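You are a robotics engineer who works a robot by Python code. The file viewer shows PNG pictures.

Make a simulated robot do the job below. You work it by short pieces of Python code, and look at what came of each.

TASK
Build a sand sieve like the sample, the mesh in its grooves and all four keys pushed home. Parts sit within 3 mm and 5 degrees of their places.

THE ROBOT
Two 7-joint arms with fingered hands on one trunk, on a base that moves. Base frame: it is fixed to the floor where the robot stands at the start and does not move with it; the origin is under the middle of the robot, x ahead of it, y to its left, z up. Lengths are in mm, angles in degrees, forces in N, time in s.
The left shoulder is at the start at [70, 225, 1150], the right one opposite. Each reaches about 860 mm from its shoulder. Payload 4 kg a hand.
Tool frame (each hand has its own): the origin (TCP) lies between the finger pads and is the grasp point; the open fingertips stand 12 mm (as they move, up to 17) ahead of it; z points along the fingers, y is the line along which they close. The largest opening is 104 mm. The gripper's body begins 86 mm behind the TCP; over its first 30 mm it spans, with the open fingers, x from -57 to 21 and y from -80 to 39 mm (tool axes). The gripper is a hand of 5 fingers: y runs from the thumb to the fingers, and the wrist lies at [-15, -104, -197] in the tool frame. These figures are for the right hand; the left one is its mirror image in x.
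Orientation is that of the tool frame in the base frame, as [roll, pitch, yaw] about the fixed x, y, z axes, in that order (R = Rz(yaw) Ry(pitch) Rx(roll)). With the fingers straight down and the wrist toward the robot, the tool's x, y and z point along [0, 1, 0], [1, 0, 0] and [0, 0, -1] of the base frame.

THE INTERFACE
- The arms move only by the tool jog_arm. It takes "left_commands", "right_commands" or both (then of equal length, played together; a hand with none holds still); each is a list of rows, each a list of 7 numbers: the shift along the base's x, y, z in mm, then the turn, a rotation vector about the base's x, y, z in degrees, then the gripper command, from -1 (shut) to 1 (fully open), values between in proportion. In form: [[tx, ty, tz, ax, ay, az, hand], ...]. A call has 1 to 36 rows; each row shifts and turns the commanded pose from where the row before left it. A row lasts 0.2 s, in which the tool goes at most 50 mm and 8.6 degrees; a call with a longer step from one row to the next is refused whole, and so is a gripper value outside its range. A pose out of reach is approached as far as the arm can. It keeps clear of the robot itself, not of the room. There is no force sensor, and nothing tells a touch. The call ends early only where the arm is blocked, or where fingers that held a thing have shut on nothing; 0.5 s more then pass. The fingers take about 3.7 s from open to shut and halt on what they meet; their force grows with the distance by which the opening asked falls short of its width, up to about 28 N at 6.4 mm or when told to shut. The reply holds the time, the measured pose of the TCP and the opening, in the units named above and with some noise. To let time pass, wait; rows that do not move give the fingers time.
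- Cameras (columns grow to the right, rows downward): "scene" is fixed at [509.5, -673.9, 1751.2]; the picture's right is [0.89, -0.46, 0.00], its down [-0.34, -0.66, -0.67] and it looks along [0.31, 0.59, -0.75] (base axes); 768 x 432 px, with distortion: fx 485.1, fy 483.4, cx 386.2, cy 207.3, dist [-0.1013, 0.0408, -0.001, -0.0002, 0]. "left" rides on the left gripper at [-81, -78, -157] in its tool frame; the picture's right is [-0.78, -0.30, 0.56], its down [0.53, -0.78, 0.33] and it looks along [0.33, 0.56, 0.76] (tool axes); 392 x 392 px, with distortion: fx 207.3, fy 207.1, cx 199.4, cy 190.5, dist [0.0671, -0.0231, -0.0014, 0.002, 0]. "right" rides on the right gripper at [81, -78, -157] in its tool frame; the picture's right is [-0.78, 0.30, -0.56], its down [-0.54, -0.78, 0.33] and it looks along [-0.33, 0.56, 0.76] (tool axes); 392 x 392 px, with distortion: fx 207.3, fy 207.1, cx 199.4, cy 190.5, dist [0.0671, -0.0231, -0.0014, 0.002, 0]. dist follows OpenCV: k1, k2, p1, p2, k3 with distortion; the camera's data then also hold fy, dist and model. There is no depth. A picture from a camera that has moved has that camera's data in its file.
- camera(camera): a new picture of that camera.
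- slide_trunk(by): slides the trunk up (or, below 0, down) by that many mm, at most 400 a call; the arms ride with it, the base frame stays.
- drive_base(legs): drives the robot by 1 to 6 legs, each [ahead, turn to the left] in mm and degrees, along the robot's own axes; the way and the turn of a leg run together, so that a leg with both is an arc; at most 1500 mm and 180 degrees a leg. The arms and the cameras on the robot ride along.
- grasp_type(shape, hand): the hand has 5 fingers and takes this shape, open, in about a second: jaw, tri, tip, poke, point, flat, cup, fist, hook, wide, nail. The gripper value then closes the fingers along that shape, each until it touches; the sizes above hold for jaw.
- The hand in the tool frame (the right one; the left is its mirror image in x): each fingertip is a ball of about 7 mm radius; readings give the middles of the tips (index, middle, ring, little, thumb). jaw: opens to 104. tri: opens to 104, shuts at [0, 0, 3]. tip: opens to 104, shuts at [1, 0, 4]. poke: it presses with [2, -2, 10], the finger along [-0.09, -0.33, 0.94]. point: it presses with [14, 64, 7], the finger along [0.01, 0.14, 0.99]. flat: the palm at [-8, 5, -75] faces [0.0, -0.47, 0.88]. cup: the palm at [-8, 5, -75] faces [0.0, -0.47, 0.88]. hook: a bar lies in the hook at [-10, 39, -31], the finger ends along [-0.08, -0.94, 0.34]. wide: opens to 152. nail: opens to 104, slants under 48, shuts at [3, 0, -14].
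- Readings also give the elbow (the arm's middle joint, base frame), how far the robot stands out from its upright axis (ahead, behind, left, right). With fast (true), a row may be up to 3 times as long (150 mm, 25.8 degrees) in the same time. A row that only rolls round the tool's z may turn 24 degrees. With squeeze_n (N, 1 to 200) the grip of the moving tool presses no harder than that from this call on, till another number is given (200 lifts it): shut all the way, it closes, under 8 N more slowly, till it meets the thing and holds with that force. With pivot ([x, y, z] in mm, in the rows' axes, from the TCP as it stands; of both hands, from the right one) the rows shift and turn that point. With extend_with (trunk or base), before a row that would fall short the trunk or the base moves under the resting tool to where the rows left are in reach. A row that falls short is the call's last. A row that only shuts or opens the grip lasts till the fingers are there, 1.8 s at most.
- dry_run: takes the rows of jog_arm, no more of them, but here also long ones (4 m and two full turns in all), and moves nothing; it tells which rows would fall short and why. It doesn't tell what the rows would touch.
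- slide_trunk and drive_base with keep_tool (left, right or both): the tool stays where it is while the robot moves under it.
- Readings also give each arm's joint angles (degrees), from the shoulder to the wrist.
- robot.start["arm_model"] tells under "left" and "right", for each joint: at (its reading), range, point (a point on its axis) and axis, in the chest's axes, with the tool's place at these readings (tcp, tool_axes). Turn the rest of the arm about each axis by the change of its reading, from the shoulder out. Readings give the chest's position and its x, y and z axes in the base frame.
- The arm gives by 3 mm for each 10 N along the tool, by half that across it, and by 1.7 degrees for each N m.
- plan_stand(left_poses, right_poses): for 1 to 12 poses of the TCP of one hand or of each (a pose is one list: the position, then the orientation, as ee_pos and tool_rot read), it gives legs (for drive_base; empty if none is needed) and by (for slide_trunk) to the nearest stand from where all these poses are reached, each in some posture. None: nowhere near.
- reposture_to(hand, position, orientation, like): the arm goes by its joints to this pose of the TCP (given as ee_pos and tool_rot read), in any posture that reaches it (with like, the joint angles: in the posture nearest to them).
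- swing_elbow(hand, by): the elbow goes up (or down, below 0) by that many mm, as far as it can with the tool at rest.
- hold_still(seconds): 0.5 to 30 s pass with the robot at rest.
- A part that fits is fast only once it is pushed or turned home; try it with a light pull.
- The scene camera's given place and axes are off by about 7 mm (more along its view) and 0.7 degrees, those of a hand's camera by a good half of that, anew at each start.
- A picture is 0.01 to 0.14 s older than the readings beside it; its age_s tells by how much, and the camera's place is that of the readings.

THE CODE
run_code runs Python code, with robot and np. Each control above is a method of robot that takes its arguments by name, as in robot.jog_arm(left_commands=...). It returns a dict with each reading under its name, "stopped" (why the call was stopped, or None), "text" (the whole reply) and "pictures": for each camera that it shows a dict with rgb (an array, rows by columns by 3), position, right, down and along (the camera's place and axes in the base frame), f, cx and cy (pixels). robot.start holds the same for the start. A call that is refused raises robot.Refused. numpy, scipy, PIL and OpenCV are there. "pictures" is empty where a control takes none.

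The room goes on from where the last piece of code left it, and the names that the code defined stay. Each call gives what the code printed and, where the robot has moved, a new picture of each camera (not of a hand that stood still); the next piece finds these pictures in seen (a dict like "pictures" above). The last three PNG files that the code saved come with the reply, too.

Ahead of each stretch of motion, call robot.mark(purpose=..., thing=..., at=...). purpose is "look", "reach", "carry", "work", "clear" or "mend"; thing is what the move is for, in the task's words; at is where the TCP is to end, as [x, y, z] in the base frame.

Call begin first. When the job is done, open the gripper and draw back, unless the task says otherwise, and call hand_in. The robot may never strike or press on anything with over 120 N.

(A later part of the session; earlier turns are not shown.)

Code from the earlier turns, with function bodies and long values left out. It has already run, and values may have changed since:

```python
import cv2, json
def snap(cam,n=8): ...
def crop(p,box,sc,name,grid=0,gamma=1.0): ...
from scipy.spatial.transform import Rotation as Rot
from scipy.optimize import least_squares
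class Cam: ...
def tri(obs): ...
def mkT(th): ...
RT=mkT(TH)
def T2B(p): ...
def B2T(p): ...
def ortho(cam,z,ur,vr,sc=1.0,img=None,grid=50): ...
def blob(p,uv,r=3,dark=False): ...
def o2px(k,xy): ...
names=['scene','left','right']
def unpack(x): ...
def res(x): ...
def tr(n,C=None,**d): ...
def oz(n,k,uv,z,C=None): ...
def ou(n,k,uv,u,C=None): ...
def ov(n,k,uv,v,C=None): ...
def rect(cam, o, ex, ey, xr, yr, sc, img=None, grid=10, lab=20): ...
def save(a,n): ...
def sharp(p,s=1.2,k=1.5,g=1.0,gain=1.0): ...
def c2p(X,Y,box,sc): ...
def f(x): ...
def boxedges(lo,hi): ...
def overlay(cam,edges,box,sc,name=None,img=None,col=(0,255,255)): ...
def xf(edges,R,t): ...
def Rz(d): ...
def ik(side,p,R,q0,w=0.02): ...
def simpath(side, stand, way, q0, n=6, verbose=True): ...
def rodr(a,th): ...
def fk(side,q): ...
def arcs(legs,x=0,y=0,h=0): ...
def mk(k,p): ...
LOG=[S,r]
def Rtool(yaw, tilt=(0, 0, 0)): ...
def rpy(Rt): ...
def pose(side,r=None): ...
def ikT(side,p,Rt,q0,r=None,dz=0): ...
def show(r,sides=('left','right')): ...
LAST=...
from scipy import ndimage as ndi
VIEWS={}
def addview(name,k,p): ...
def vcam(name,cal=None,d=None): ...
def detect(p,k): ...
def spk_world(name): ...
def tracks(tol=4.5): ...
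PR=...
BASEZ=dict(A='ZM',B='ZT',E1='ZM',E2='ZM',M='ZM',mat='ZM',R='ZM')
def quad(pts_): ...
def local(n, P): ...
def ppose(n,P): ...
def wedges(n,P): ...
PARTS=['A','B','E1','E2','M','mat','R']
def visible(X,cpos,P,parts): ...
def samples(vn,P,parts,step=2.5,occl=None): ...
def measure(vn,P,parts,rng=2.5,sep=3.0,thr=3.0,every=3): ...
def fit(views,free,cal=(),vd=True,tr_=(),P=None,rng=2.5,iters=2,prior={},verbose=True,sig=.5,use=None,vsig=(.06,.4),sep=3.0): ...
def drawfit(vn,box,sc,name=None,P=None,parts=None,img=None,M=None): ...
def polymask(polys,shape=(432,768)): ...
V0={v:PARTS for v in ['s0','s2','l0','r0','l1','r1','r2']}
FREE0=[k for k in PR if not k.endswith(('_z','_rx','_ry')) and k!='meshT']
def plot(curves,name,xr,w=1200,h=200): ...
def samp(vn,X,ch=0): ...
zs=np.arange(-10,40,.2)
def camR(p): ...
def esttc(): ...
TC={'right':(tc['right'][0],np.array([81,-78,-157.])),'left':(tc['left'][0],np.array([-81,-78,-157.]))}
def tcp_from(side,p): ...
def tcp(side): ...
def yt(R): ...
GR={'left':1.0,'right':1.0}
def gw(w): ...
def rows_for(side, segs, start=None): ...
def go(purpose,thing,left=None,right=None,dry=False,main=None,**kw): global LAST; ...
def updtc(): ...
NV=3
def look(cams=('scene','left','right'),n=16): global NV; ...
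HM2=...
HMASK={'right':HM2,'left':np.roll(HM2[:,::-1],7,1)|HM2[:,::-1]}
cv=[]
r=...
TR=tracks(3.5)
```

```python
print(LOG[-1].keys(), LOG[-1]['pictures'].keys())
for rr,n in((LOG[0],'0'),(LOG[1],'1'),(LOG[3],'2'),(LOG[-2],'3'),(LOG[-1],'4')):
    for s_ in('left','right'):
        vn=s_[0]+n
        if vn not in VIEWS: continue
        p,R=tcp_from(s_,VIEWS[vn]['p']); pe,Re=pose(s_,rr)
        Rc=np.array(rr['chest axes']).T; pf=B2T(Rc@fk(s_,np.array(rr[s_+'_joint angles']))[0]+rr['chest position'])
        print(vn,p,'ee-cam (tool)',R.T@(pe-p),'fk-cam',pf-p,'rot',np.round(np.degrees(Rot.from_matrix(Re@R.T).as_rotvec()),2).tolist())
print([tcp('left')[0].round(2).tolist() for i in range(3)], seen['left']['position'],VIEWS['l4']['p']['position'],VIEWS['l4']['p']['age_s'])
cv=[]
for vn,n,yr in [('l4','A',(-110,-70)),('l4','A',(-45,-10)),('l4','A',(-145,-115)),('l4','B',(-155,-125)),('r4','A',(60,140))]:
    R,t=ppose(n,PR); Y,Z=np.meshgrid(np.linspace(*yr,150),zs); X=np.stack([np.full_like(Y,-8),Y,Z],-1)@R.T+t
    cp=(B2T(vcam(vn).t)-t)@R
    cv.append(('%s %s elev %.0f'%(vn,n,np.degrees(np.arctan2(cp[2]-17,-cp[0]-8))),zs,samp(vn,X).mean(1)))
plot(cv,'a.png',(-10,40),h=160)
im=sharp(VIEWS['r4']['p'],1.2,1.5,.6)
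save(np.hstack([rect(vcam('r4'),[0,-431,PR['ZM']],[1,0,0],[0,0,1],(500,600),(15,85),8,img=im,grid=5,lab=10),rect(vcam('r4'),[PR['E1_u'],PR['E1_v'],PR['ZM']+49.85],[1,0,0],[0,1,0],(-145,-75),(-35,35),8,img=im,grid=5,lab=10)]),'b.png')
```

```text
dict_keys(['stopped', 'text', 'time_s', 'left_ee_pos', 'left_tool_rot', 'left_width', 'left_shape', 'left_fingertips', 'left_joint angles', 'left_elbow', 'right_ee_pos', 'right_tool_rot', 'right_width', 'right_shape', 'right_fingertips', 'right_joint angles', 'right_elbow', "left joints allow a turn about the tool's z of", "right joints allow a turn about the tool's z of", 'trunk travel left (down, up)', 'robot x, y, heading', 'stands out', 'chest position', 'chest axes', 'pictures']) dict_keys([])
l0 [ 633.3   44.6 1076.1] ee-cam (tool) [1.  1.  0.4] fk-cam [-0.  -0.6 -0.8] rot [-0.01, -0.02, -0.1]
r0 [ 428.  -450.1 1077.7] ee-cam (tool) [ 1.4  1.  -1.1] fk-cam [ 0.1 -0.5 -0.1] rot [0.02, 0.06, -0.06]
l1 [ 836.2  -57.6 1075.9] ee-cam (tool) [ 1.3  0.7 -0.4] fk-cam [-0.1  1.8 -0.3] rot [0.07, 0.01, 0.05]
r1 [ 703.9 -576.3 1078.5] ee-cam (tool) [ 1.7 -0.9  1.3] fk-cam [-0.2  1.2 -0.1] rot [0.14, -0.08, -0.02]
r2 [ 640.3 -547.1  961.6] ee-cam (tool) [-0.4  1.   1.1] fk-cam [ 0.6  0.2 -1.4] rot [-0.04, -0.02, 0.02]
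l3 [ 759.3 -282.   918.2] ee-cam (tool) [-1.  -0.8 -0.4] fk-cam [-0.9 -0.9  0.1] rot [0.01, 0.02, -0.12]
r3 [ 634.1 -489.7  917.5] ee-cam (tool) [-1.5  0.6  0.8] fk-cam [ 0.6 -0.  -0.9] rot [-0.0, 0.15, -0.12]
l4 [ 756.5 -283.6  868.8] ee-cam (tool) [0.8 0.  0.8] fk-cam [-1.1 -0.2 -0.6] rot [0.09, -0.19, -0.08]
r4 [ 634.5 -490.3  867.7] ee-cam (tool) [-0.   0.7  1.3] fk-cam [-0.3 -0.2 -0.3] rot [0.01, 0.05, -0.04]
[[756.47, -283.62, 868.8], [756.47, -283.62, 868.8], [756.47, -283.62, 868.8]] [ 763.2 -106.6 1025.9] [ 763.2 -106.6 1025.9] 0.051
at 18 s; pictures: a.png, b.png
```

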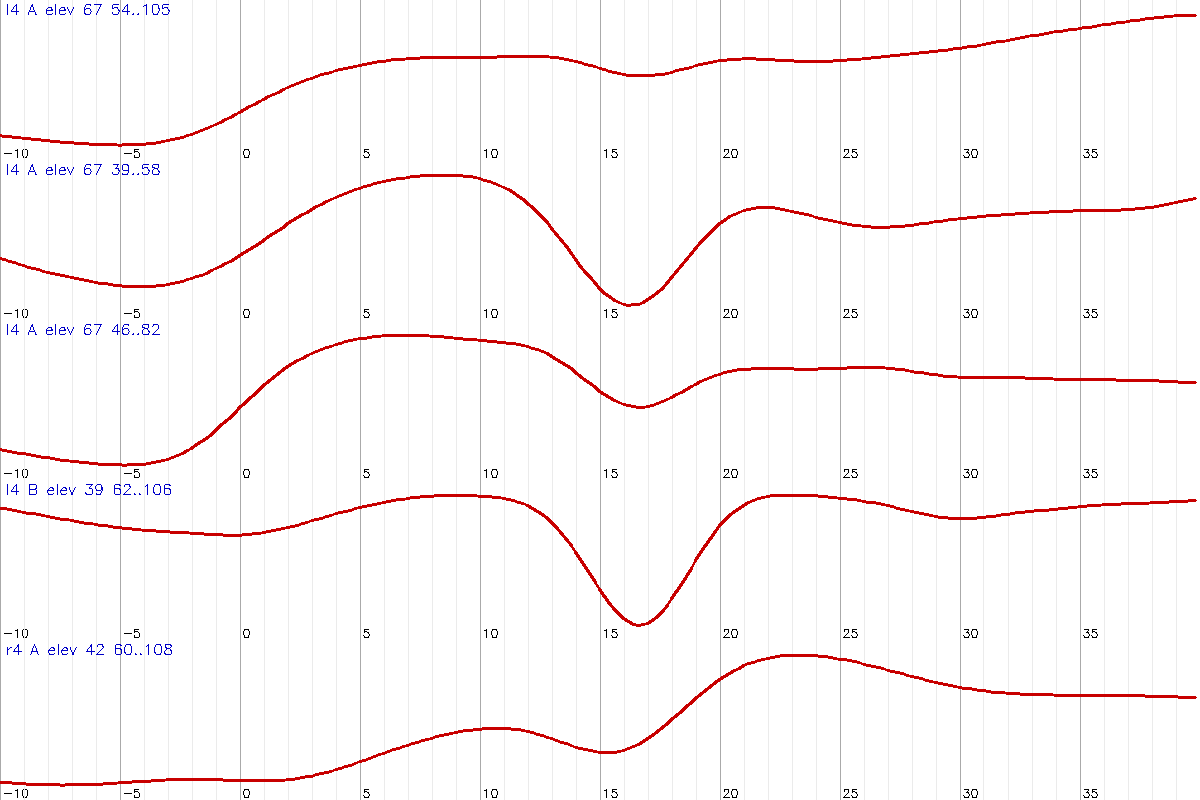

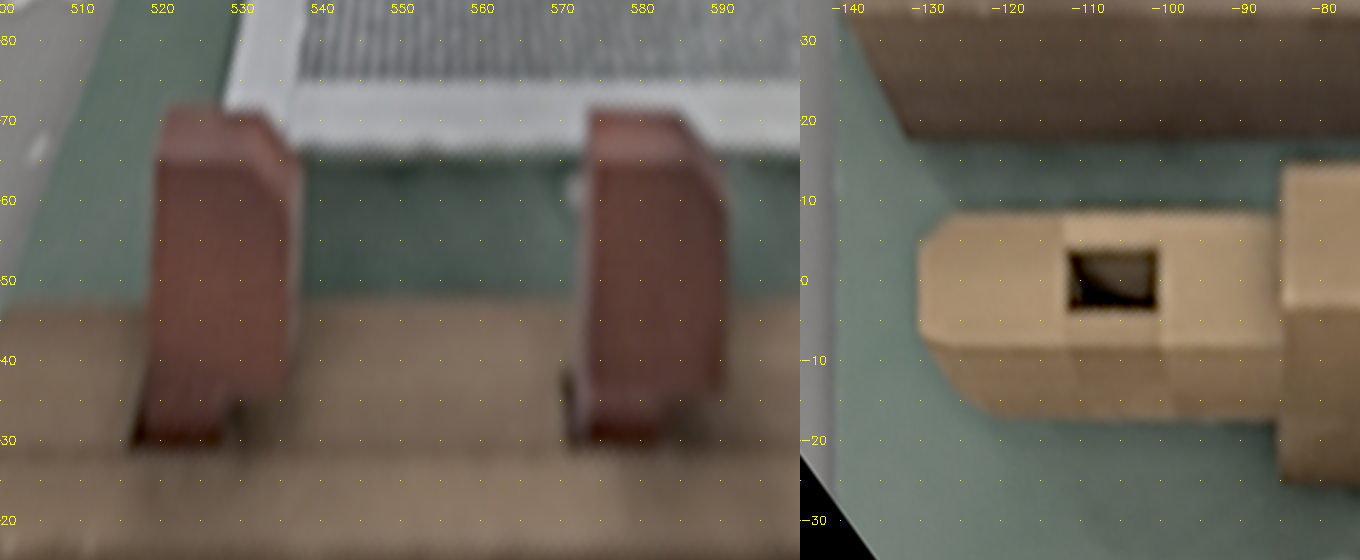

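```python
def vtcp(vn):
    v=VIEWS[vn]; c=Cam(v['p'],v['d'][:3],v['d'][3:]); R=c.R@TC[v['k']][0].T; return B2T(c.t-R@TC[v['k']][1]),RT.T@R
for vn in('l3','l4','r3','r4'): p,R=vtcp(vn); print(vn,p.round(2).tolist(),yt(R))
CMD={'left':vtcp('l4'),'right':vtcp('r4')}
def rows_for(side,segs,start=None):
    p,R=start or CMD[side]; g=GR[side]; rows=[]
    for sg in segs:
        p1=p if sg[0] is None else np.array(sg[0],float); R1=R if sg[1] is None else sg[1]; n=sg[3]
        if sg[2] is not None: g=gw(sg[2])
        w=np.ones(n) if len(sg)>4 or n<4 else np.minimum(np.minimum(np.arange(n)+1,n-np.arange(n)),2.5); w=w/w.sum()
        rv=np.degrees(Rot.from_matrix(R1@R.T).as_rotvec())
        for a in w: rows.append([round(float(x),4) for x in np.r_[T2B((p1-p)*a),T2B(rv*a),g]])
        p,R=p1,R1
    return rows,(p,R)
def go(purpose,thing,left=None,right=None,dry=False,main=None,**kw):
    global LAST
    cm={};end={}
    for s_,sg in(('left',left),('right',right)):
        if sg is not None: cm[s_],end[s_]=rows_for(s_,sg)
    n=max(len(v) for v in cm.values())
    for v in cm.values():
        while len(v)<n: v.append([0.]*6+[v[-1][6]])
    args={s_+'_commands':v for s_,v in cm.items()}
    if dry: print(robot.dry_run(**args)['text']); return
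    robot.mark(purpose=purpose,thing=thing,at=T2B(end[main or list(end)[-1]][0]).tolist())
    r=robot.jog_arm(**args,**kw); LAST=r; LOG.append(r)
    print('t',r['time_s'],'stopped',r['stopped'],'|',[l for l in r['text'].split('\n') if ':' not in l or l.split(':')[0] not in r][:4])
    r['bad']=r['stopped'] is not None
    for s_ in cm:
        GR[s_]=cm[s_][-1][6]; CMD[s_]=end[s_]; p,R=tcp(s_); p=(p+pose(s_)[0])/2
        print(s_,p,'err',p-end[s_][0],yt(R),'w',r[s_+'_width'],'q',np.round(r[s_+'_joint angles']).astype(int).tolist(),'elb',B2T(r[s_+'_elbow']).round())
        if np.linalg.norm(p-end[s_][0])>4: r['bad']=True; print('!! deviation')
    return r
r=go('reach','end rail and long side',left=[(None,None,0,1)],right=[(None,None,0,1)])
print(r['left_fingertips'],r['right_fingertips'])
look()
RM=polymask([[(272,140),(335,85),(345,0),(392,0),(392,170),(300,172)]],(392,392))
VIEWS['r5']['mask']=HM2|RM
PR0=dict(PR)
def dof(n,w='u v z a rx ry'): return [n+'_'+k for k in w.split()]
Ms=fit({'l5':PARTS,'r5':PARTS},dof('A')+dof('E1'),iters=3,rng=4)
for vn in('l5','r5'): p,R=vtcp(vn); print(vn,p.round(2).tolist(),yt(R))
drawfit('l5',(100,60,392,392),3,'a.png'); drawfit('r5',(0,20,330,392),3,'b.png')
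```

```text
l3 [759.01, -282.69, 918.36] (-0.09, [0.13, 0.11, -0.0])
l4 [756.0, -283.3, 868.62] (-0.12, [0.13, 0.21, -0.0])
r3 [634.59, -489.85, 917.08] (89.76, [-0.08, -0.14, 0.0])
r4 [633.79, -490.27, 867.61] (89.76, [-0.01, -0.04, 0.0])
t 19.8 stopped None | []
left [ 756.5 -283.   868.5] err [ 0.5  0.3 -0.1] (-0.18, [0.07, 0.17, -0.0]) w 8.6 q [33, 9, -52, 93, -2, -90, 62] elb [525.   7. 992.]
right [ 634.7 -490.2  867.3] err [ 0.9  0.  -0.3] (89.71, [-0.03, -0.09, 0.0]) w 8.5 q [48, 49, -63, 88, 100, -70, -76] elb [ 359. -697. 1113.]
[[-9.1, 14.5, 4.2], [10.6, 13.3, 3.9], [27.4, 11.0, -0.8], [42.1, 9.8, -12.9], [-2.4, -10.5, 3.3]] [[11.4, 11.2, 4.0], [-9.8, 10.2, 4.3], [-27.3, 9.3, 0.3], [-43.5, 9.0, -12.1], [3.1, -13.7, 2.0]]
['s5', 'l5', 'r5']
A_u 757.66(0.86), A_v -289.57(0.84), A_z 2.77(1.58), A_a 0.12(0.42), A_rx 0.48(0.79), A_ry -4.43(0.71), E1_u 639.50(1.43), E1_v -488.19(1.60), E1_z 0.76(3.91), E1_a 0.27(0.67), E1_rx 0.02(1.11), E1_ry -0.54(1.49)
l5 434 med|e| 0.10 [-0.03, 0.02, 0.02, 0.04, 0.4, -0.08]
r5 978 med|e| 0.20 [0.04, -0.03, -0.01, -0.43, -0.38, -0.24]
l5 [756.1, -283.2, 868.74] (-0.19, [0.08, 0.2, -0.0])
r5 [633.96, -490.45, 867.93] (89.75, [-0.02, -0.06, 0.0])
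at 20 s; pictures: scene, right, left, a.png, b.png
```

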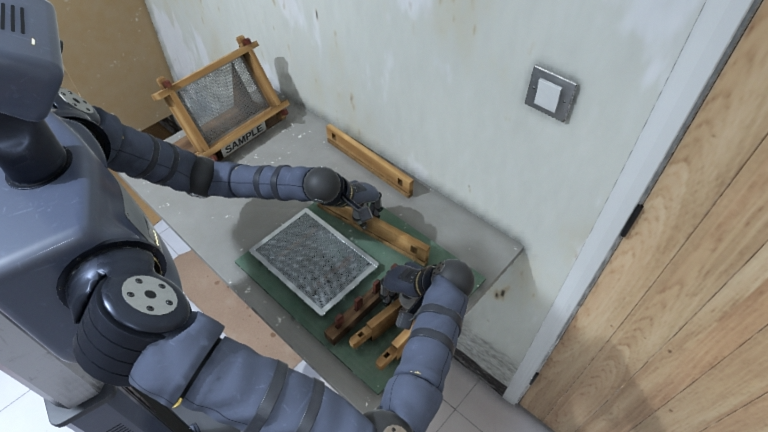

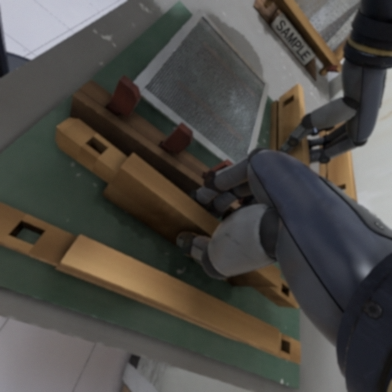

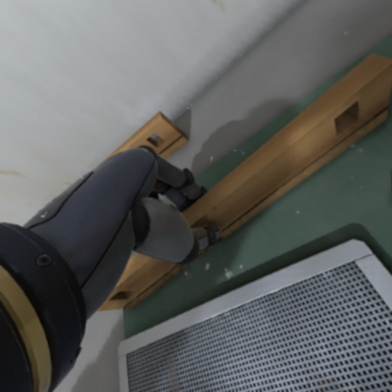

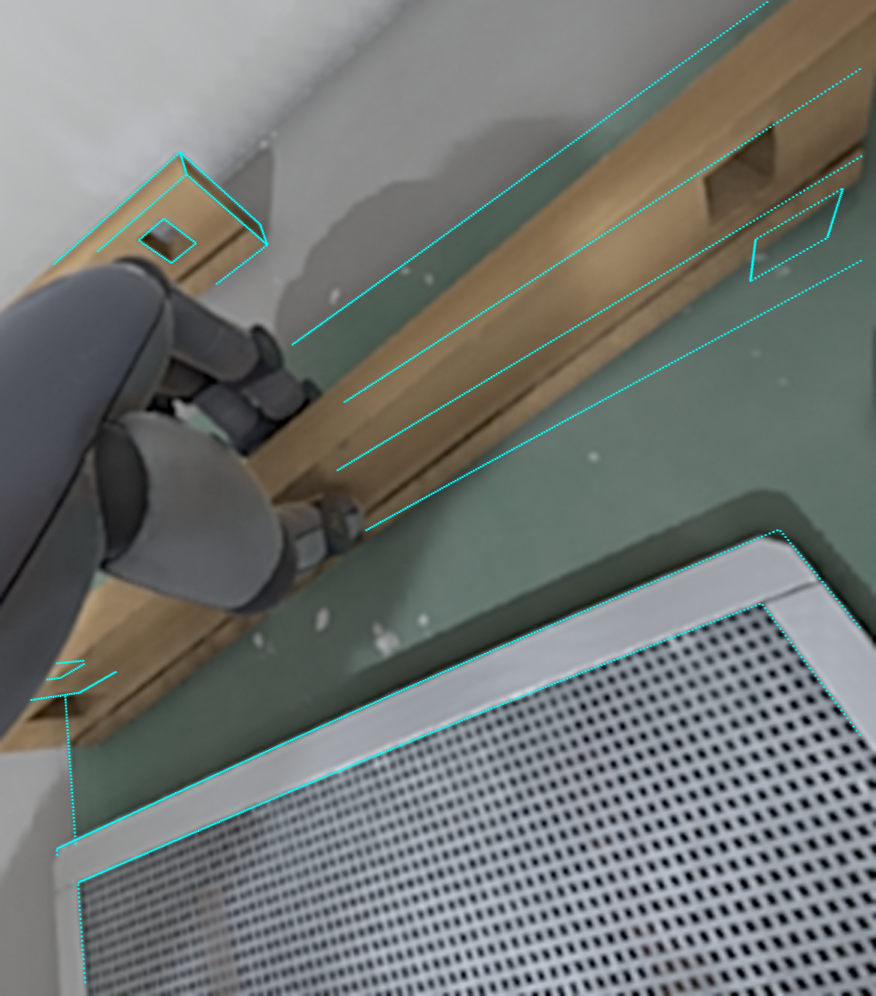

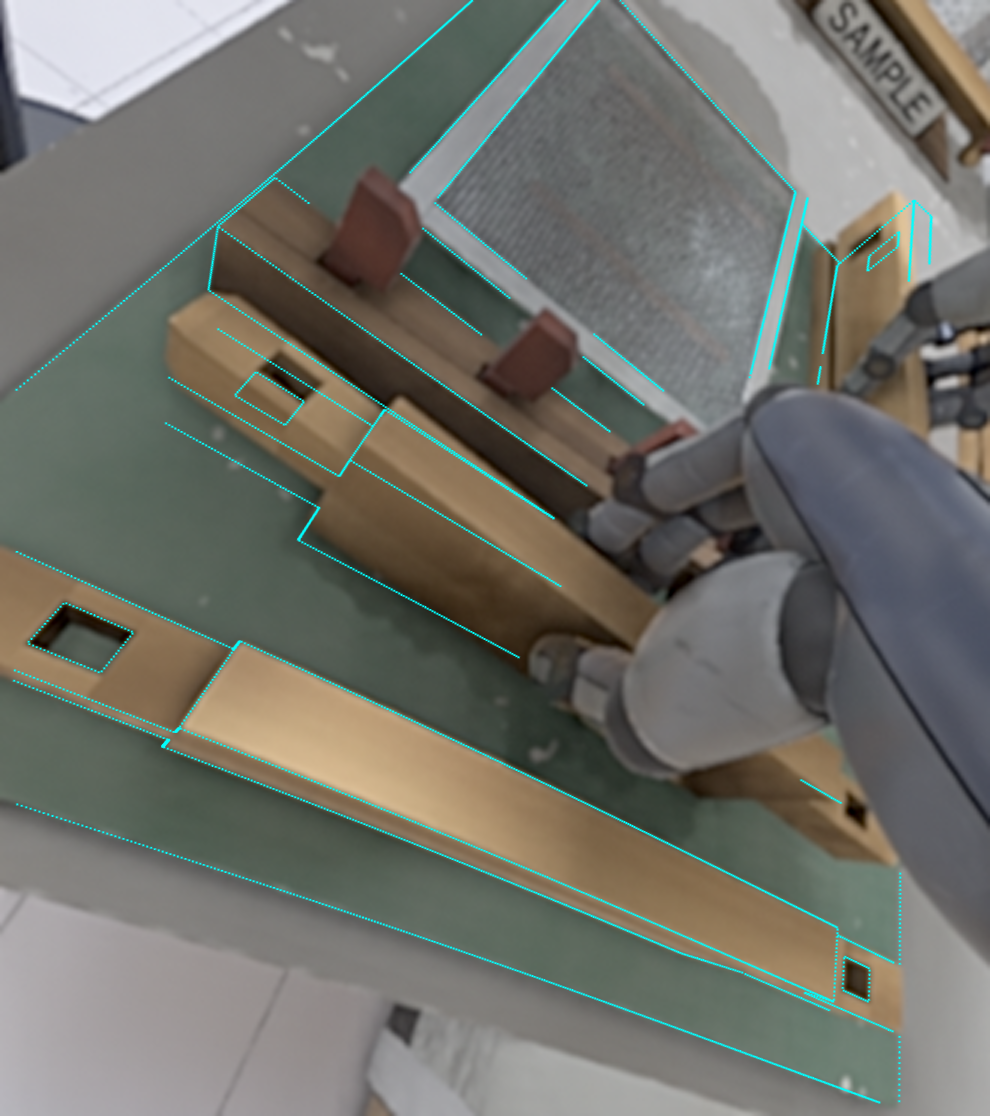

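```python
from scipy.optimize import differential_evolution
def setpose(n,R,t,P=None):
    P=PR if P is None else P
    a0=P[n+'_a']
    s=least_squares(lambda x:Rot.from_matrix(Rot.from_rotvec(np.radians([x[1],x[2],0])).as_matrix()@Rz(x[0])@R.T).as_rotvec(),[np.degrees(np.arctan2(R[1,0],R[0,0])),0,0]).x
    P[n+'_a'],P[n+'_rx'],P[n+'_ry']=s; P[n+'_u'],P[n+'_v']=t[:2]; P[n+'_z']=t[2]-P[BASEZ[n]]
def pp(*ns):
    for n in ns: print(n,' '.join('%s %.2f'%(k,PR[n+'_'+k]) for k in 'u v z a rx ry'.split()))
def coarse(n,views,dt=(4,4,3),dr=(3,6,10),piv=(0,0,38),sig=1.0,parts=None):
    parts=parts or PARTS; R,t=ppose(n,PR); c0=R@np.array(piv,float)+t; D=[]
    for vn in views:
        o,uv,nr=samples(vn,PR,parts); k=(o[:,0]==parts.index(n))&(o[:,9]%3==0)
        if k.sum()==0: continue
        f=np.sqrt(VIEWS[vn]['p']['f32'])*16; G=np.concatenate([ndi.gaussian_filter(f,(sig,sig,0),order=(0,1,0)),ndi.gaussian_filter(f,(sig,sig,0),order=(1,0,0))],2).astype(np.float32)
        D.append((vcam(vn),o[k,3:6]-c0,nr[k],np.ascontiguousarray(G[...,:3]),np.ascontiguousarray(G[...,3:])))
    def sc(x):
        Rr=Rot.from_rotvec(np.radians(x[3:])).as_matrix(); s=0
        for c,X,nr,Gx,Gy in D:
            uv=c.proj(T2B(X@Rr.T+c0+x[:3])).astype(np.float32)
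            g=cv2.remap(Gx,uv[None,:,0],uv[None,:,1],1)[0]*nr[:,:1]+cv2.remap(Gy,uv[None,:,0],uv[None,:,1],1)[0]*nr[:,1:]
            s+=np.sqrt(np.linalg.norm(g,axis=1)+1).sum()
        return -s
    b=[(-a-1e-3,a+1e-3) for a in list(dt)+list(dr)]
    s=differential_evolution(sc,b,popsize=25,maxiter=70,tol=1e-4,polish=False,seed=1); x=s.x
    Rr=Rot.from_rotvec(np.radians(x[3:])).as_matrix(); setpose(n,Rr@R,Rr@(t-c0)+c0+x[:3]); print('coarse',n,x,round(-s.fun),round(-sc(np.zeros(6))))
PR.update(PR0)
coarse('A',['l5','r5'],dr=(2,8,12)); coarse('E1',['r5'],dr=(8,3,8))
Ms=fit({'l5':PARTS,'r5':PARTS},dof('A')+dof('E1'),iters=2)
drawfit('l5',(100,40,392,392),3,'a.png'); drawfit('r5',(0,20,330,392),3,'b.png')
```

```text
coarse A [ 0.9 -1.   1.2 -0.5  1.   7.5] 1092 678
coarse E1 [-2.7 -3.3  2.5 -0.  -0.3 -6.4] 930 422
A_u 757.00(0.22), A_v -292.22(0.29), A_z 0.71(0.34), A_a 7.68(0.12), A_rx -0.40(0.15), A_ry 1.33(0.32), E1_u 639.31(0.20), E1_v -494.28(0.43), E1_z 2.44(0.40), E1_a -6.51(0.20), E1_rx -0.56(0.46), E1_ry -0.39(0.33)
l5 669 med|e| 0.10 [-0.03, 0.02, 0.02, 0.04, 0.4, -0.1]
r5 1153 med|e| 0.18 [0.04, -0.03, -0.01, -0.42, -0.39, -0.25]
at 20 s; pictures: a.png, b.png
```

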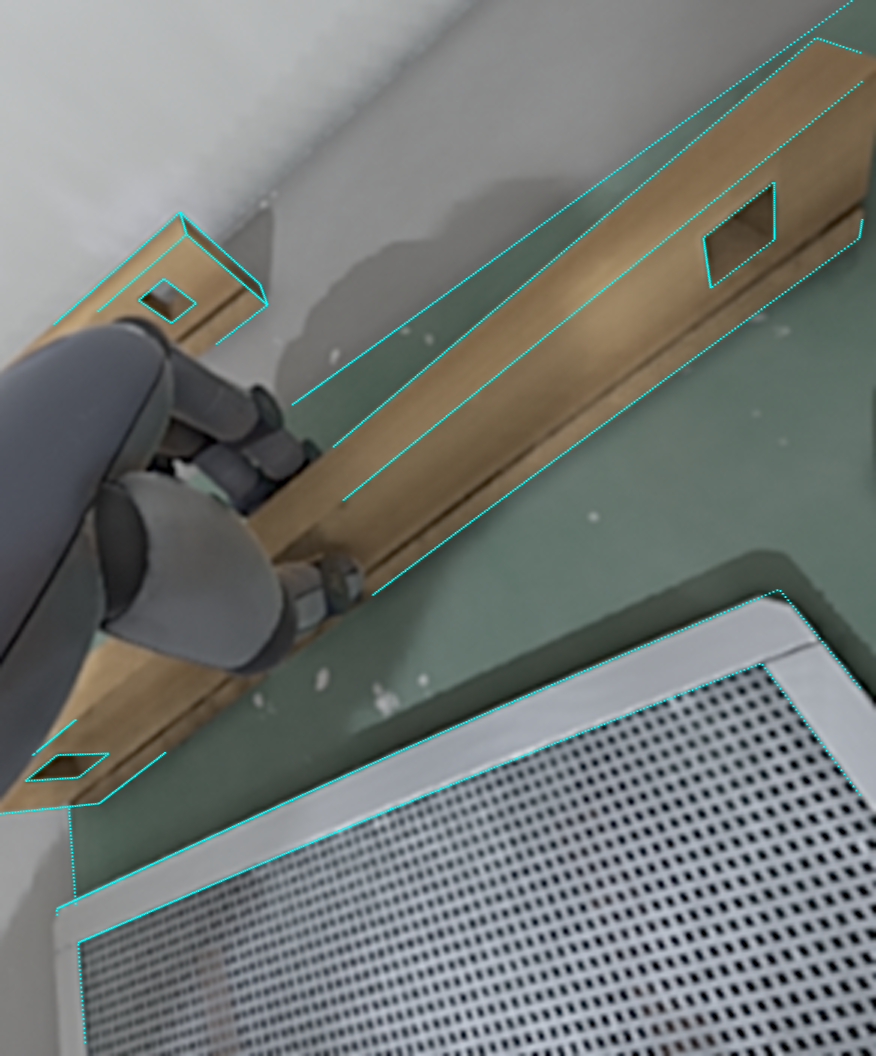

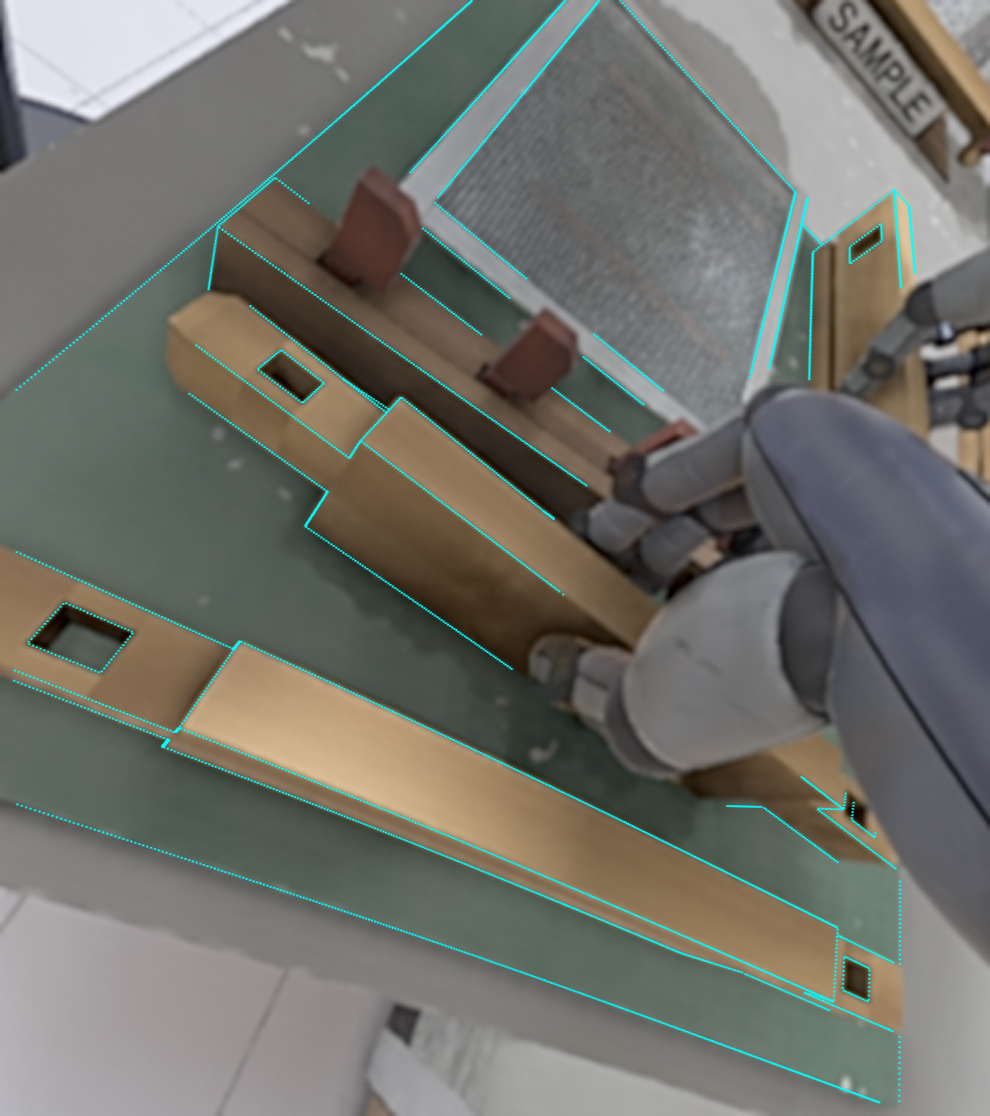

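```python
r=go('reach','end rail and long side',left=[(None,None,0,3)],right=[(None,None,0,3)],squeeze_n=9)
print(r['left_fingertips'],r['right_fingertips'])
look()
HM3=polymask([[(187,188),(198,170),(215,163),(255,144),(300,156),(392,217),(392,392),(335,392),(332,350),(300,310),(275,266),(250,278),(222,285),(200,276),(172,250),(173,230),(195,227),(203,215)]],(392,392))
HMASK={'right':HM3,'left':np.roll(np.roll(HM3[:,::-1],6,1),-4,0)}
VIEWS['r6']['mask']=HM3|RM
coarse('A',['l6','r6'],dr=(2,5,8)); coarse('E1',['r6'],dr=(5,3,8))
Ms=fit({'l6':PARTS,'r6':PARTS},dof('A')+dof('E1'),iters=2)
drawfit('l6',(100,40,392,392),3,'a.png'); drawfit('r6',(0,20,330,392),3,'b.png')
```

```text
t 20.9 stopped None | []
left [ 756.5 -283.2  868.4] err [ 0.5  0.1 -0.3] (-0.06, [0.13, 0.18, -0.0]) w 10.9 q [33, 8, -52, 93, -2, -90, 62] elb [523.   5. 992.]
right [ 634.4 -489.7  867.9] err [0.6 0.6 0.3] (89.68, [-0.03, -0.11, 0.0]) w 9.9 q [48, 49, -63, 88, 100, -70, -76] elb [ 359. -697. 1113.]
[[-6.1, 14.4, 3.9], [10.7, 12.6, 3.7], [27.4, 11.0, -0.8], [41.9, 9.3, -12.1], [-1.4, -12.9, 3.2]] [[5.9, 11.9, 4.3], [-9.8, 10.2, 4.3], [-28.8, 8.9, -0.1], [-41.6, 7.6, -13.1], [0.9, -15.2, 2.7]]
['s6', 'l6', 'r6']
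coarse A [-1.2  1.4  0.3 -0.1 -2.  -1.6] 1504 1075
coarse E1 [ 2.9  0.3 -1.7  1.   0.8 -1.1] 1215 795
A_u 756.68(0.29), A_v -290.71(0.29), A_z 0.68(0.37), A_a 6.19(0.14), A_rx -0.30(0.20), A_ry -0.28(0.32), E1_u 641.05(0.18), E1_v -493.14(0.37), E1_z 0.58(0.50), E1_a -7.64(0.18), E1_rx 0.49(0.37), E1_ry 0.46(0.31)
l6 660 med|e| 0.10 [-0.03, -0.0, 0.02, -0.14, 0.4, -0.01]
r6 1185 med|e| 0.20 [0.03, -0.03, -0.01, -0.4, -0.37, -0.21]
at 21 s; pictures: scene, a.png, b.png
```

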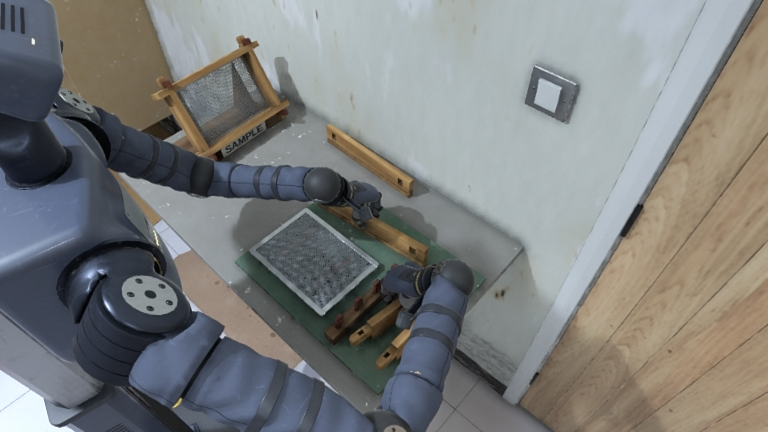

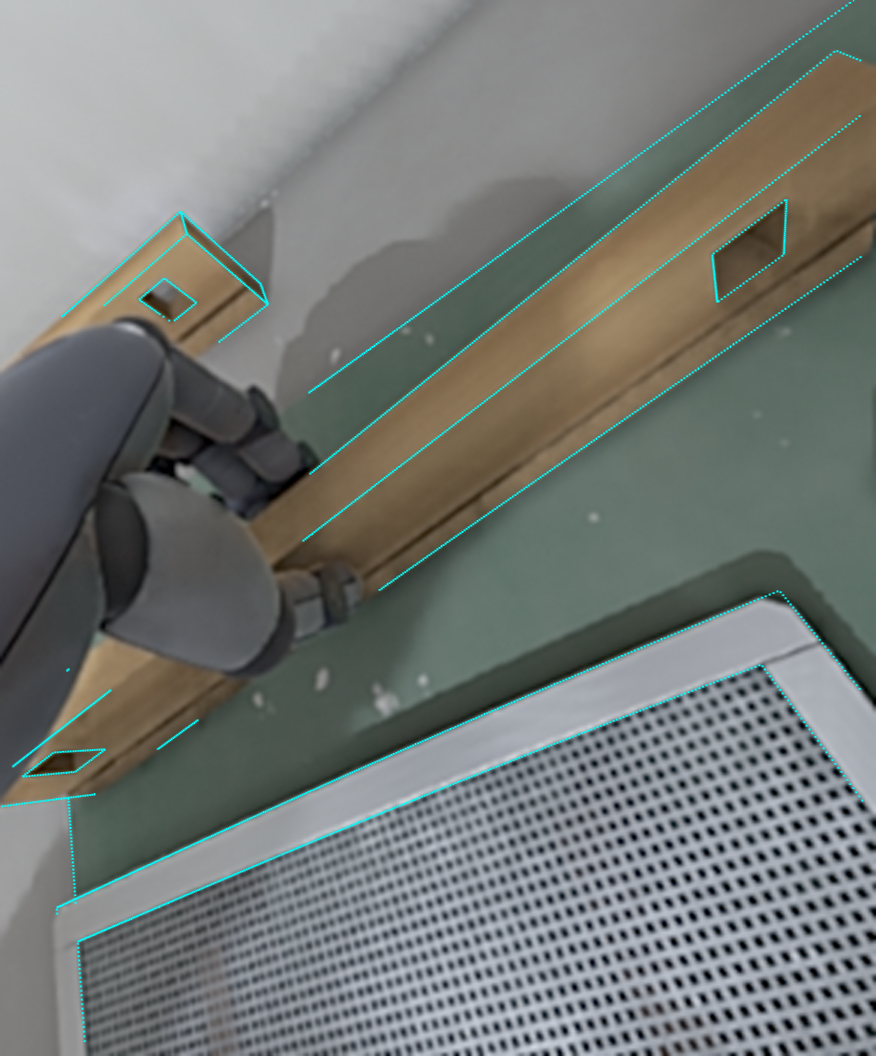

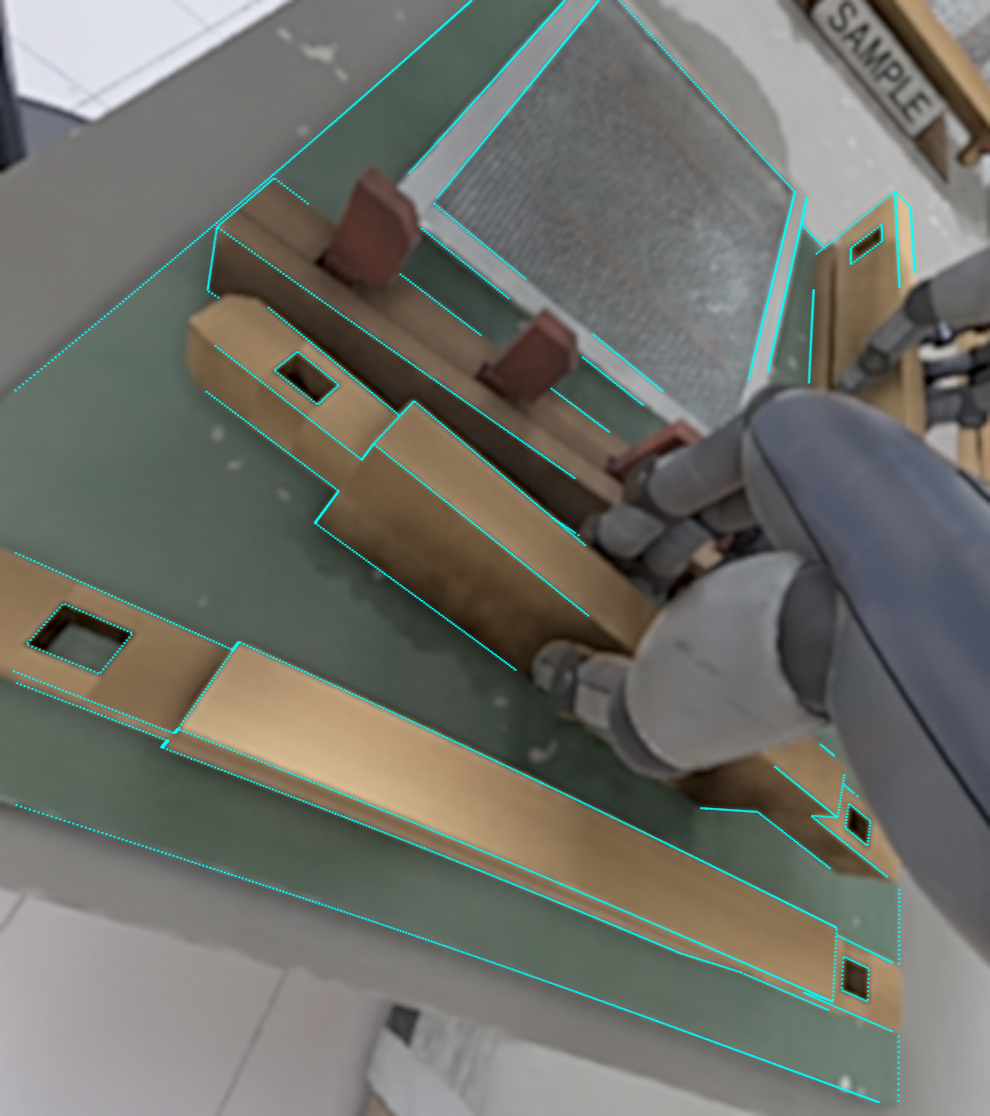

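```python
pL,RL=vtcp('l6')
im=sharp(VIEWS['r6']['p'],1.2,1.5,.6)
a=rect(vcam('r6'),pL,[1,0,0],[0,0,1],(-160,70),(-20,240),3,img=im,grid=10,lab=20)
b=rect(vcam('l6'),pL,[1,0,0],[0,0,1],(-160,70),(-20,240),3,img=sharp(VIEWS['l6']['p'],1.2,1.5,.6),grid=10,lab=20)
save(np.hstack([a,b]),'a.png')
crop(sharp(VIEWS['s6']['p'],1,0,.7),(280,150,500,380),5,'b.png')
```

```text
at 21 s; pictures: a.png, b.png
```

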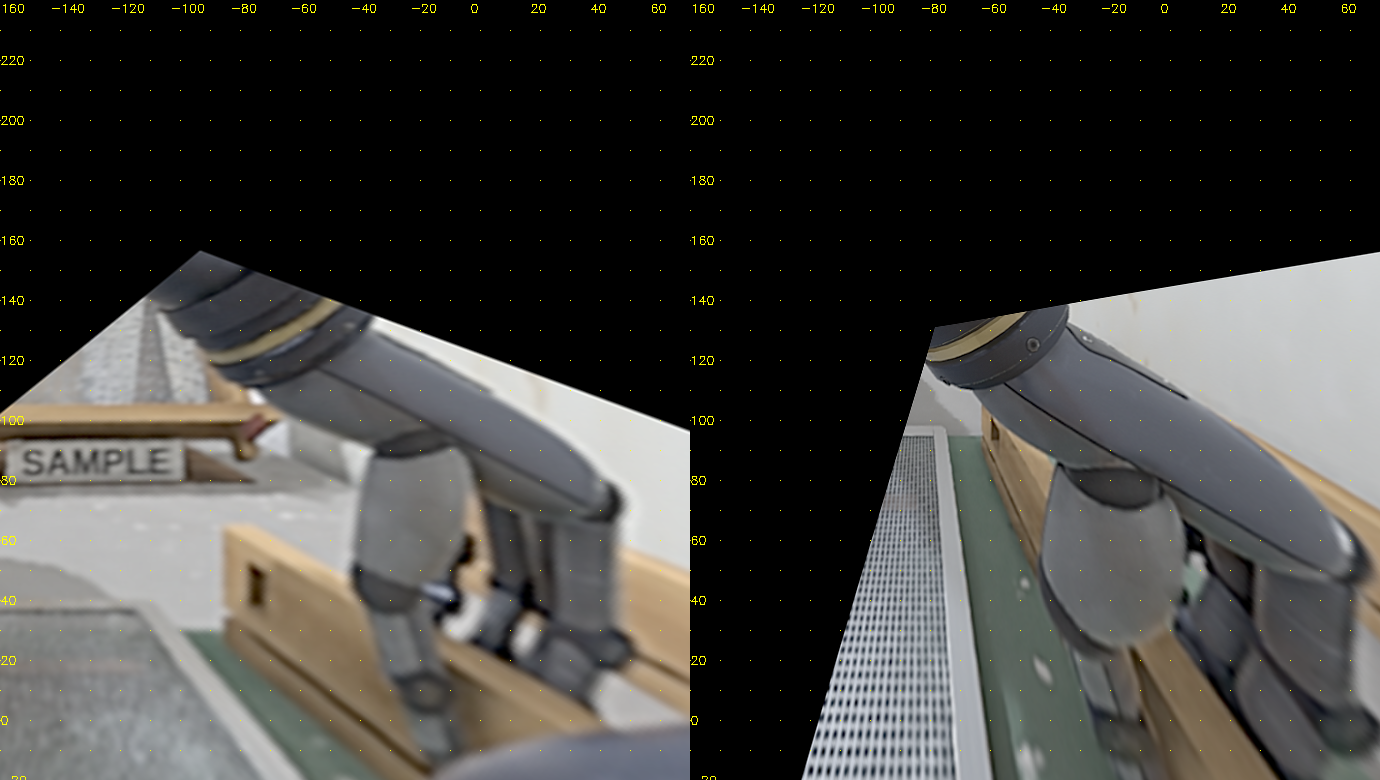

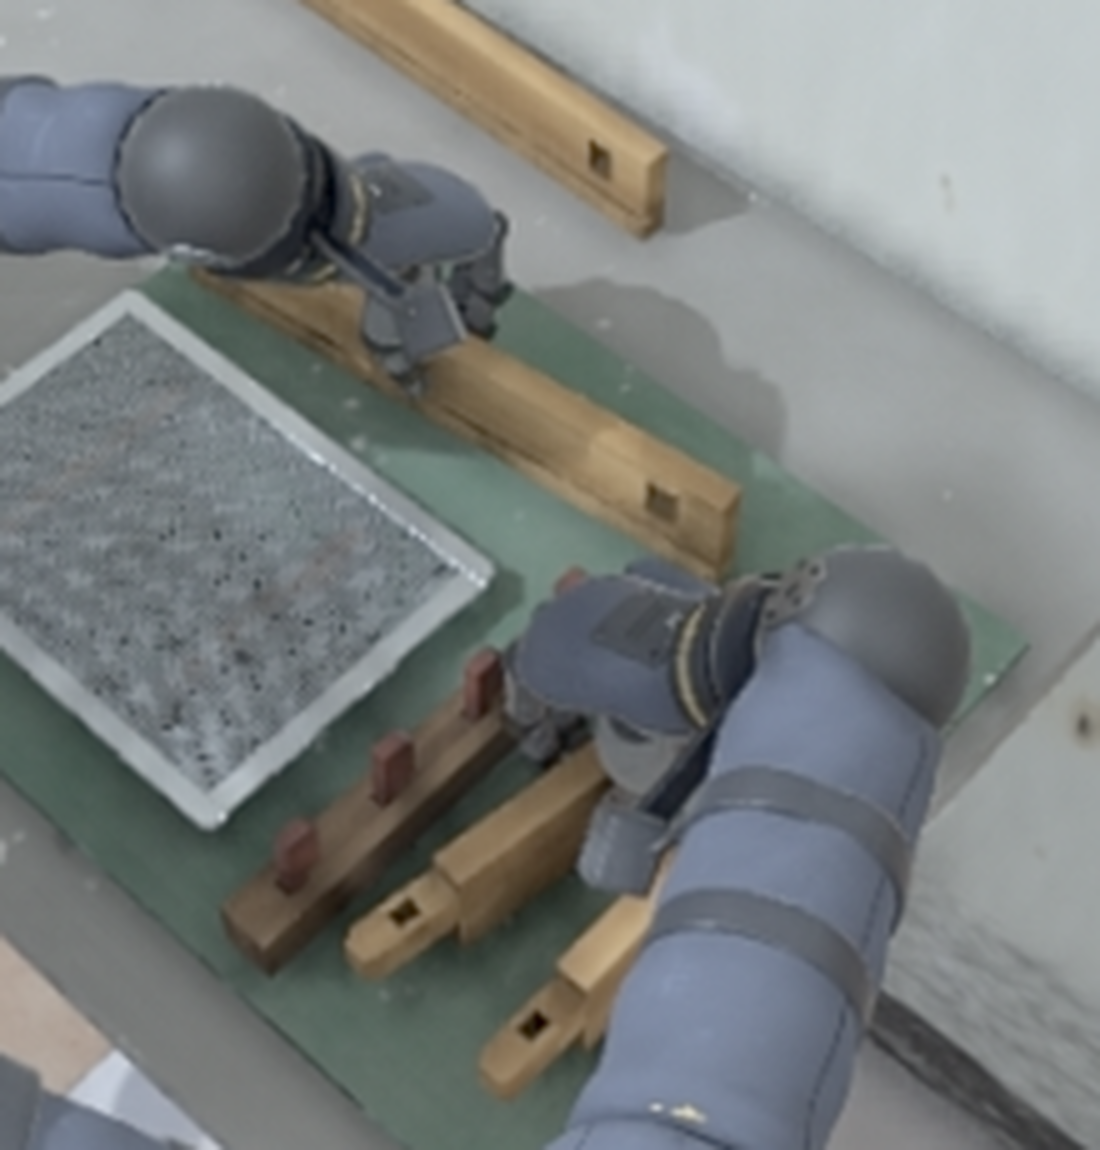

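```python
HOLD={}
def sethold(side,n,vn):
    p,R=vtcp(vn); Rp,tp=ppose(n,PR); HOLD[side]=(n,R.T@Rp,R.T@(tp-p))
def toolfor(side,u,v,z,a,rx=0,ry=0):
    n,Rh,th=HOLD[side]; Rp=Rot.from_rotvec(np.radians([rx,ry,0])).as_matrix()@Rz(a); R=Rp@Rh.T
    return np.array([u,v,PR[BASEZ[n]]+z])-R@th,R
def predict():
    for s_,(n,Rh,th) in HOLD.items():
        p,R=CMD[s_]; setpose(n,R@Rh,p+R@th)
def spheres(side,p,R):
    s_=[(x,28,-72,20) for x in(8,-17,-40)]+[(x,30,-30,13) for x in(8,-11,-28,-44)]+[(x,14,0,9) for x in(6,-11,-28,-42)]+[(x,-12,-98,24) for x in(0,-34)]+[(0,-14,3,8),(0,-22,-20,10),(0,-24,-60,21),(-15,-58,-135,40),(-15,-80,-165,42),(-15,-104,-197,50),(85,-85,-166,28),(50,-75,-160,14)]
    s_=np.array(s_,float)
    if side=='left': s_[:,0]*=-1
    return np.c_[s_[:,:3]@R.T+p,s_[:,3]]
def clear(L,R_):
    a=spheres('left',*L); b=spheres('right',*R_); d=np.linalg.norm(a[:,None,:3]-b[None,:,:3],axis=2)-a[:,None,3]-b[None,:,3]
    return round(d.min(),1),np.unravel_index(d.argmin(),d.shape)
sethold('left','A','l6'); sethold('right','E1','r6')
print(clear(toolfor('left',699.3,-248,4,0),toolfor('right',606.5,-376,4,0)),clear(toolfor('left',752,-248,4,0),toolfor('right',606.5,-394,80,0)),clear(toolfor('left',752,-215,4,0),toolfor('right',606.5,-394,80,0)),clear(toolfor('left',752,-248,4,0),toolfor('right',606.5,-394,40,0)))
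print(toolfor('left',699.3,-248,4,0)[0],toolfor('right',606.5,-376,4,0)[0])
```

```text
(np.float64(44.5), (np.int64(19), np.int64(12))) (np.float64(3.9), (np.int64(19), np.int64(2))) (np.float64(32.5), (np.int64(19), np.int64(2))) (np.float64(28.0), (np.int64(19), np.int64(2)))
[ 699.7 -240.7  872. ] [ 598.8 -373.9  871.5]
at 21 s; pictures: none, as the robot has not moved
```

```python
r=go('carry','end rail and long side',
 left=[(*toolfor('left',756,-275,40,4),None,5),(*toolfor('left',754,-248,45,0),None,5),(*toolfor('left',753,-248,12,0),None,4)],
 right=[(*toolfor('right',638,-488,78,-5),None,5),(*toolfor('right',608,-397,80,0),None,5),(*toolfor('right',606.5,-396,32,0),None,4)])
print(r['left_fingertips'],r['right_fingertips'])
def automask(vn):
    v=VIEWS[vn]; c=vcam(vn); H,W=c.p['rgb'].shape[:2]; m=np.zeros((H,W),np.uint8) if v['k']=='scene' else HMASK[v['k']].copy()
    for s_ in('left','right'):
        if s_==v['k']: continue
        sp_=spheres(s_,*CMD[s_]); wr=sp_[18,:3]; el=B2T(LAST[s_+'_elbow']); sh=B2T(np.array(LAST['chest axes']).T@[70,225 if s_=='left' else -225,0]+LAST['chest position'])
        sp_=np.vstack([sp_,np.c_[np.linspace(wr,el,10),np.full(10,52)],np.c_[np.linspace(el,sh,10),np.full(10,62)]])
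        for q in sp_:
            d=T2B(q[:3])-c.t; D=np.linalg.norm(d); d/=D; rr=q[3]+4
            if D<=rr: continue
            e1=np.cross(d,[.1,.2,1]); e1/=np.linalg.norm(e1); e2=np.cross(d,e1); an=np.linspace(0,6.283,24)[:,None]
            dirs=d+np.tan(np.arcsin(rr/D))*(np.cos(an)*e1+np.sin(an)*e2); cc=dirs@c.R
            ok=(cc[:,2]>0)&(np.hypot(cc[:,0],cc[:,1])<1.7*cc[:,2])
            if ok.sum()>2: cv2.fillPoly(m,[c.proj(c.t+dirs[ok]).astype(np.int32)],1)
    v['mask']=m
def look(cams=('scene','left','right'),n=16):
    global NV
    out=[]
    for k in cams:
        vn=k[0]+str(NV); VIEWS[vn]=dict(k=k,p=snap(k,3 if k=='scene' else n),d=np.zeros(6),sp=[]); automask(vn); out.append(vn)
    NV+=1; print(out); return out
def rep(vs):
    for vn in vs:
        k=VIEWS[vn]['k']
        if k!='scene': p,R=vtcp(vn); print(vn,p.round(2).tolist(),'vs cmd',(p-CMD[k][0]).round(2).tolist(),np.degrees(Rot.from_matrix(R@CMD[k][1].T).as_rotvec()).round(2).tolist())
vs=look(); predict()
coarse('A',vs,dr=(3,3,3),dt=(3,3,3)); coarse('E1',vs,dr=(3,3,3),dt=(3,3,3))
Ms=fit({v:PARTS for v in vs},dof('A')+dof('E1'),iters=2); rep(vs)
drawfit(vs[1],(100,40,392,392),3,'a.png'); drawfit(vs[2],(0,20,330,392),3,'b.png')
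```

```text
t 24.2 stopped None | []
left [ 753.3 -239.3  877.4] err [-0.1  1.4 -2.7] (-6.1, [0.43, 0.11, -0.0]) w 10.1 q [32, 17, -50, 102, 4, -89, 56] elb [521.  57. 994.]
right [ 600.1 -393.8  898.6] err [ 1.3  0.1 -0.9] (97.28, [-0.24, -0.17, 0.0]) w 10.0 q [51, 45, -68, 103, 95, -70, -63] elb [ 381. -683. 1112.]
[[-5.9, 13.0, 3.6], [10.7, 12.6, 3.7], [27.1, 11.8, 0.5], [41.9, 9.3, -12.1], [0.0, -13.1, 3.2]] [[6.0, 11.0, 3.9], [-10.9, 9.9, 3.7], [-28.1, 9.5, 1.4], [-43.1, 10.0, -12.7], [-1.5, -15.7, 2.1]]
['s7', 'l7', 'r7']
coarse A [-1.2  1.1 -3.   0.5 -1.9 -1.8] 1573 996
coarse E1 [ 2.1  0.5 -1.7  0.1  0.5  2.5] 1284 844
A_u 753.62(0.26), A_v -246.66(0.22), A_z 9.38(0.35), A_a -1.94(0.07), A_rx 0.17(0.13), A_ry -1.83(0.30), E1_u 606.85(0.23), E1_v -395.79(0.30), E1_z 30.70(0.44), E1_a 2.75(0.12), E1_rx -0.11(0.30), E1_ry 1.03(0.22)
s7 559 med|e| 0.11 [0.0, 0.0, 0.0, 0.0, 0.0, 0.0]
l7 645 med|e| 0.12 [0.06, -0.03, -0.01, -0.33, -0.64, -0.63]
r7 688 med|e| 0.19 [0.06, -0.05, -0.01, -0.54, -0.37, -0.03]
l7 [753.46, -239.83, 877.95] vs cmd [0.05, 0.91, -2.1] [-0.07, -0.39, 0.13]
r7 [599.01, -394.0, 899.23] vs cmd [0.2, -0.13, -0.26] [0.2, 0.48, -0.03]
at 24 s; pictures: scene, right, left, a.png, b.png
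```

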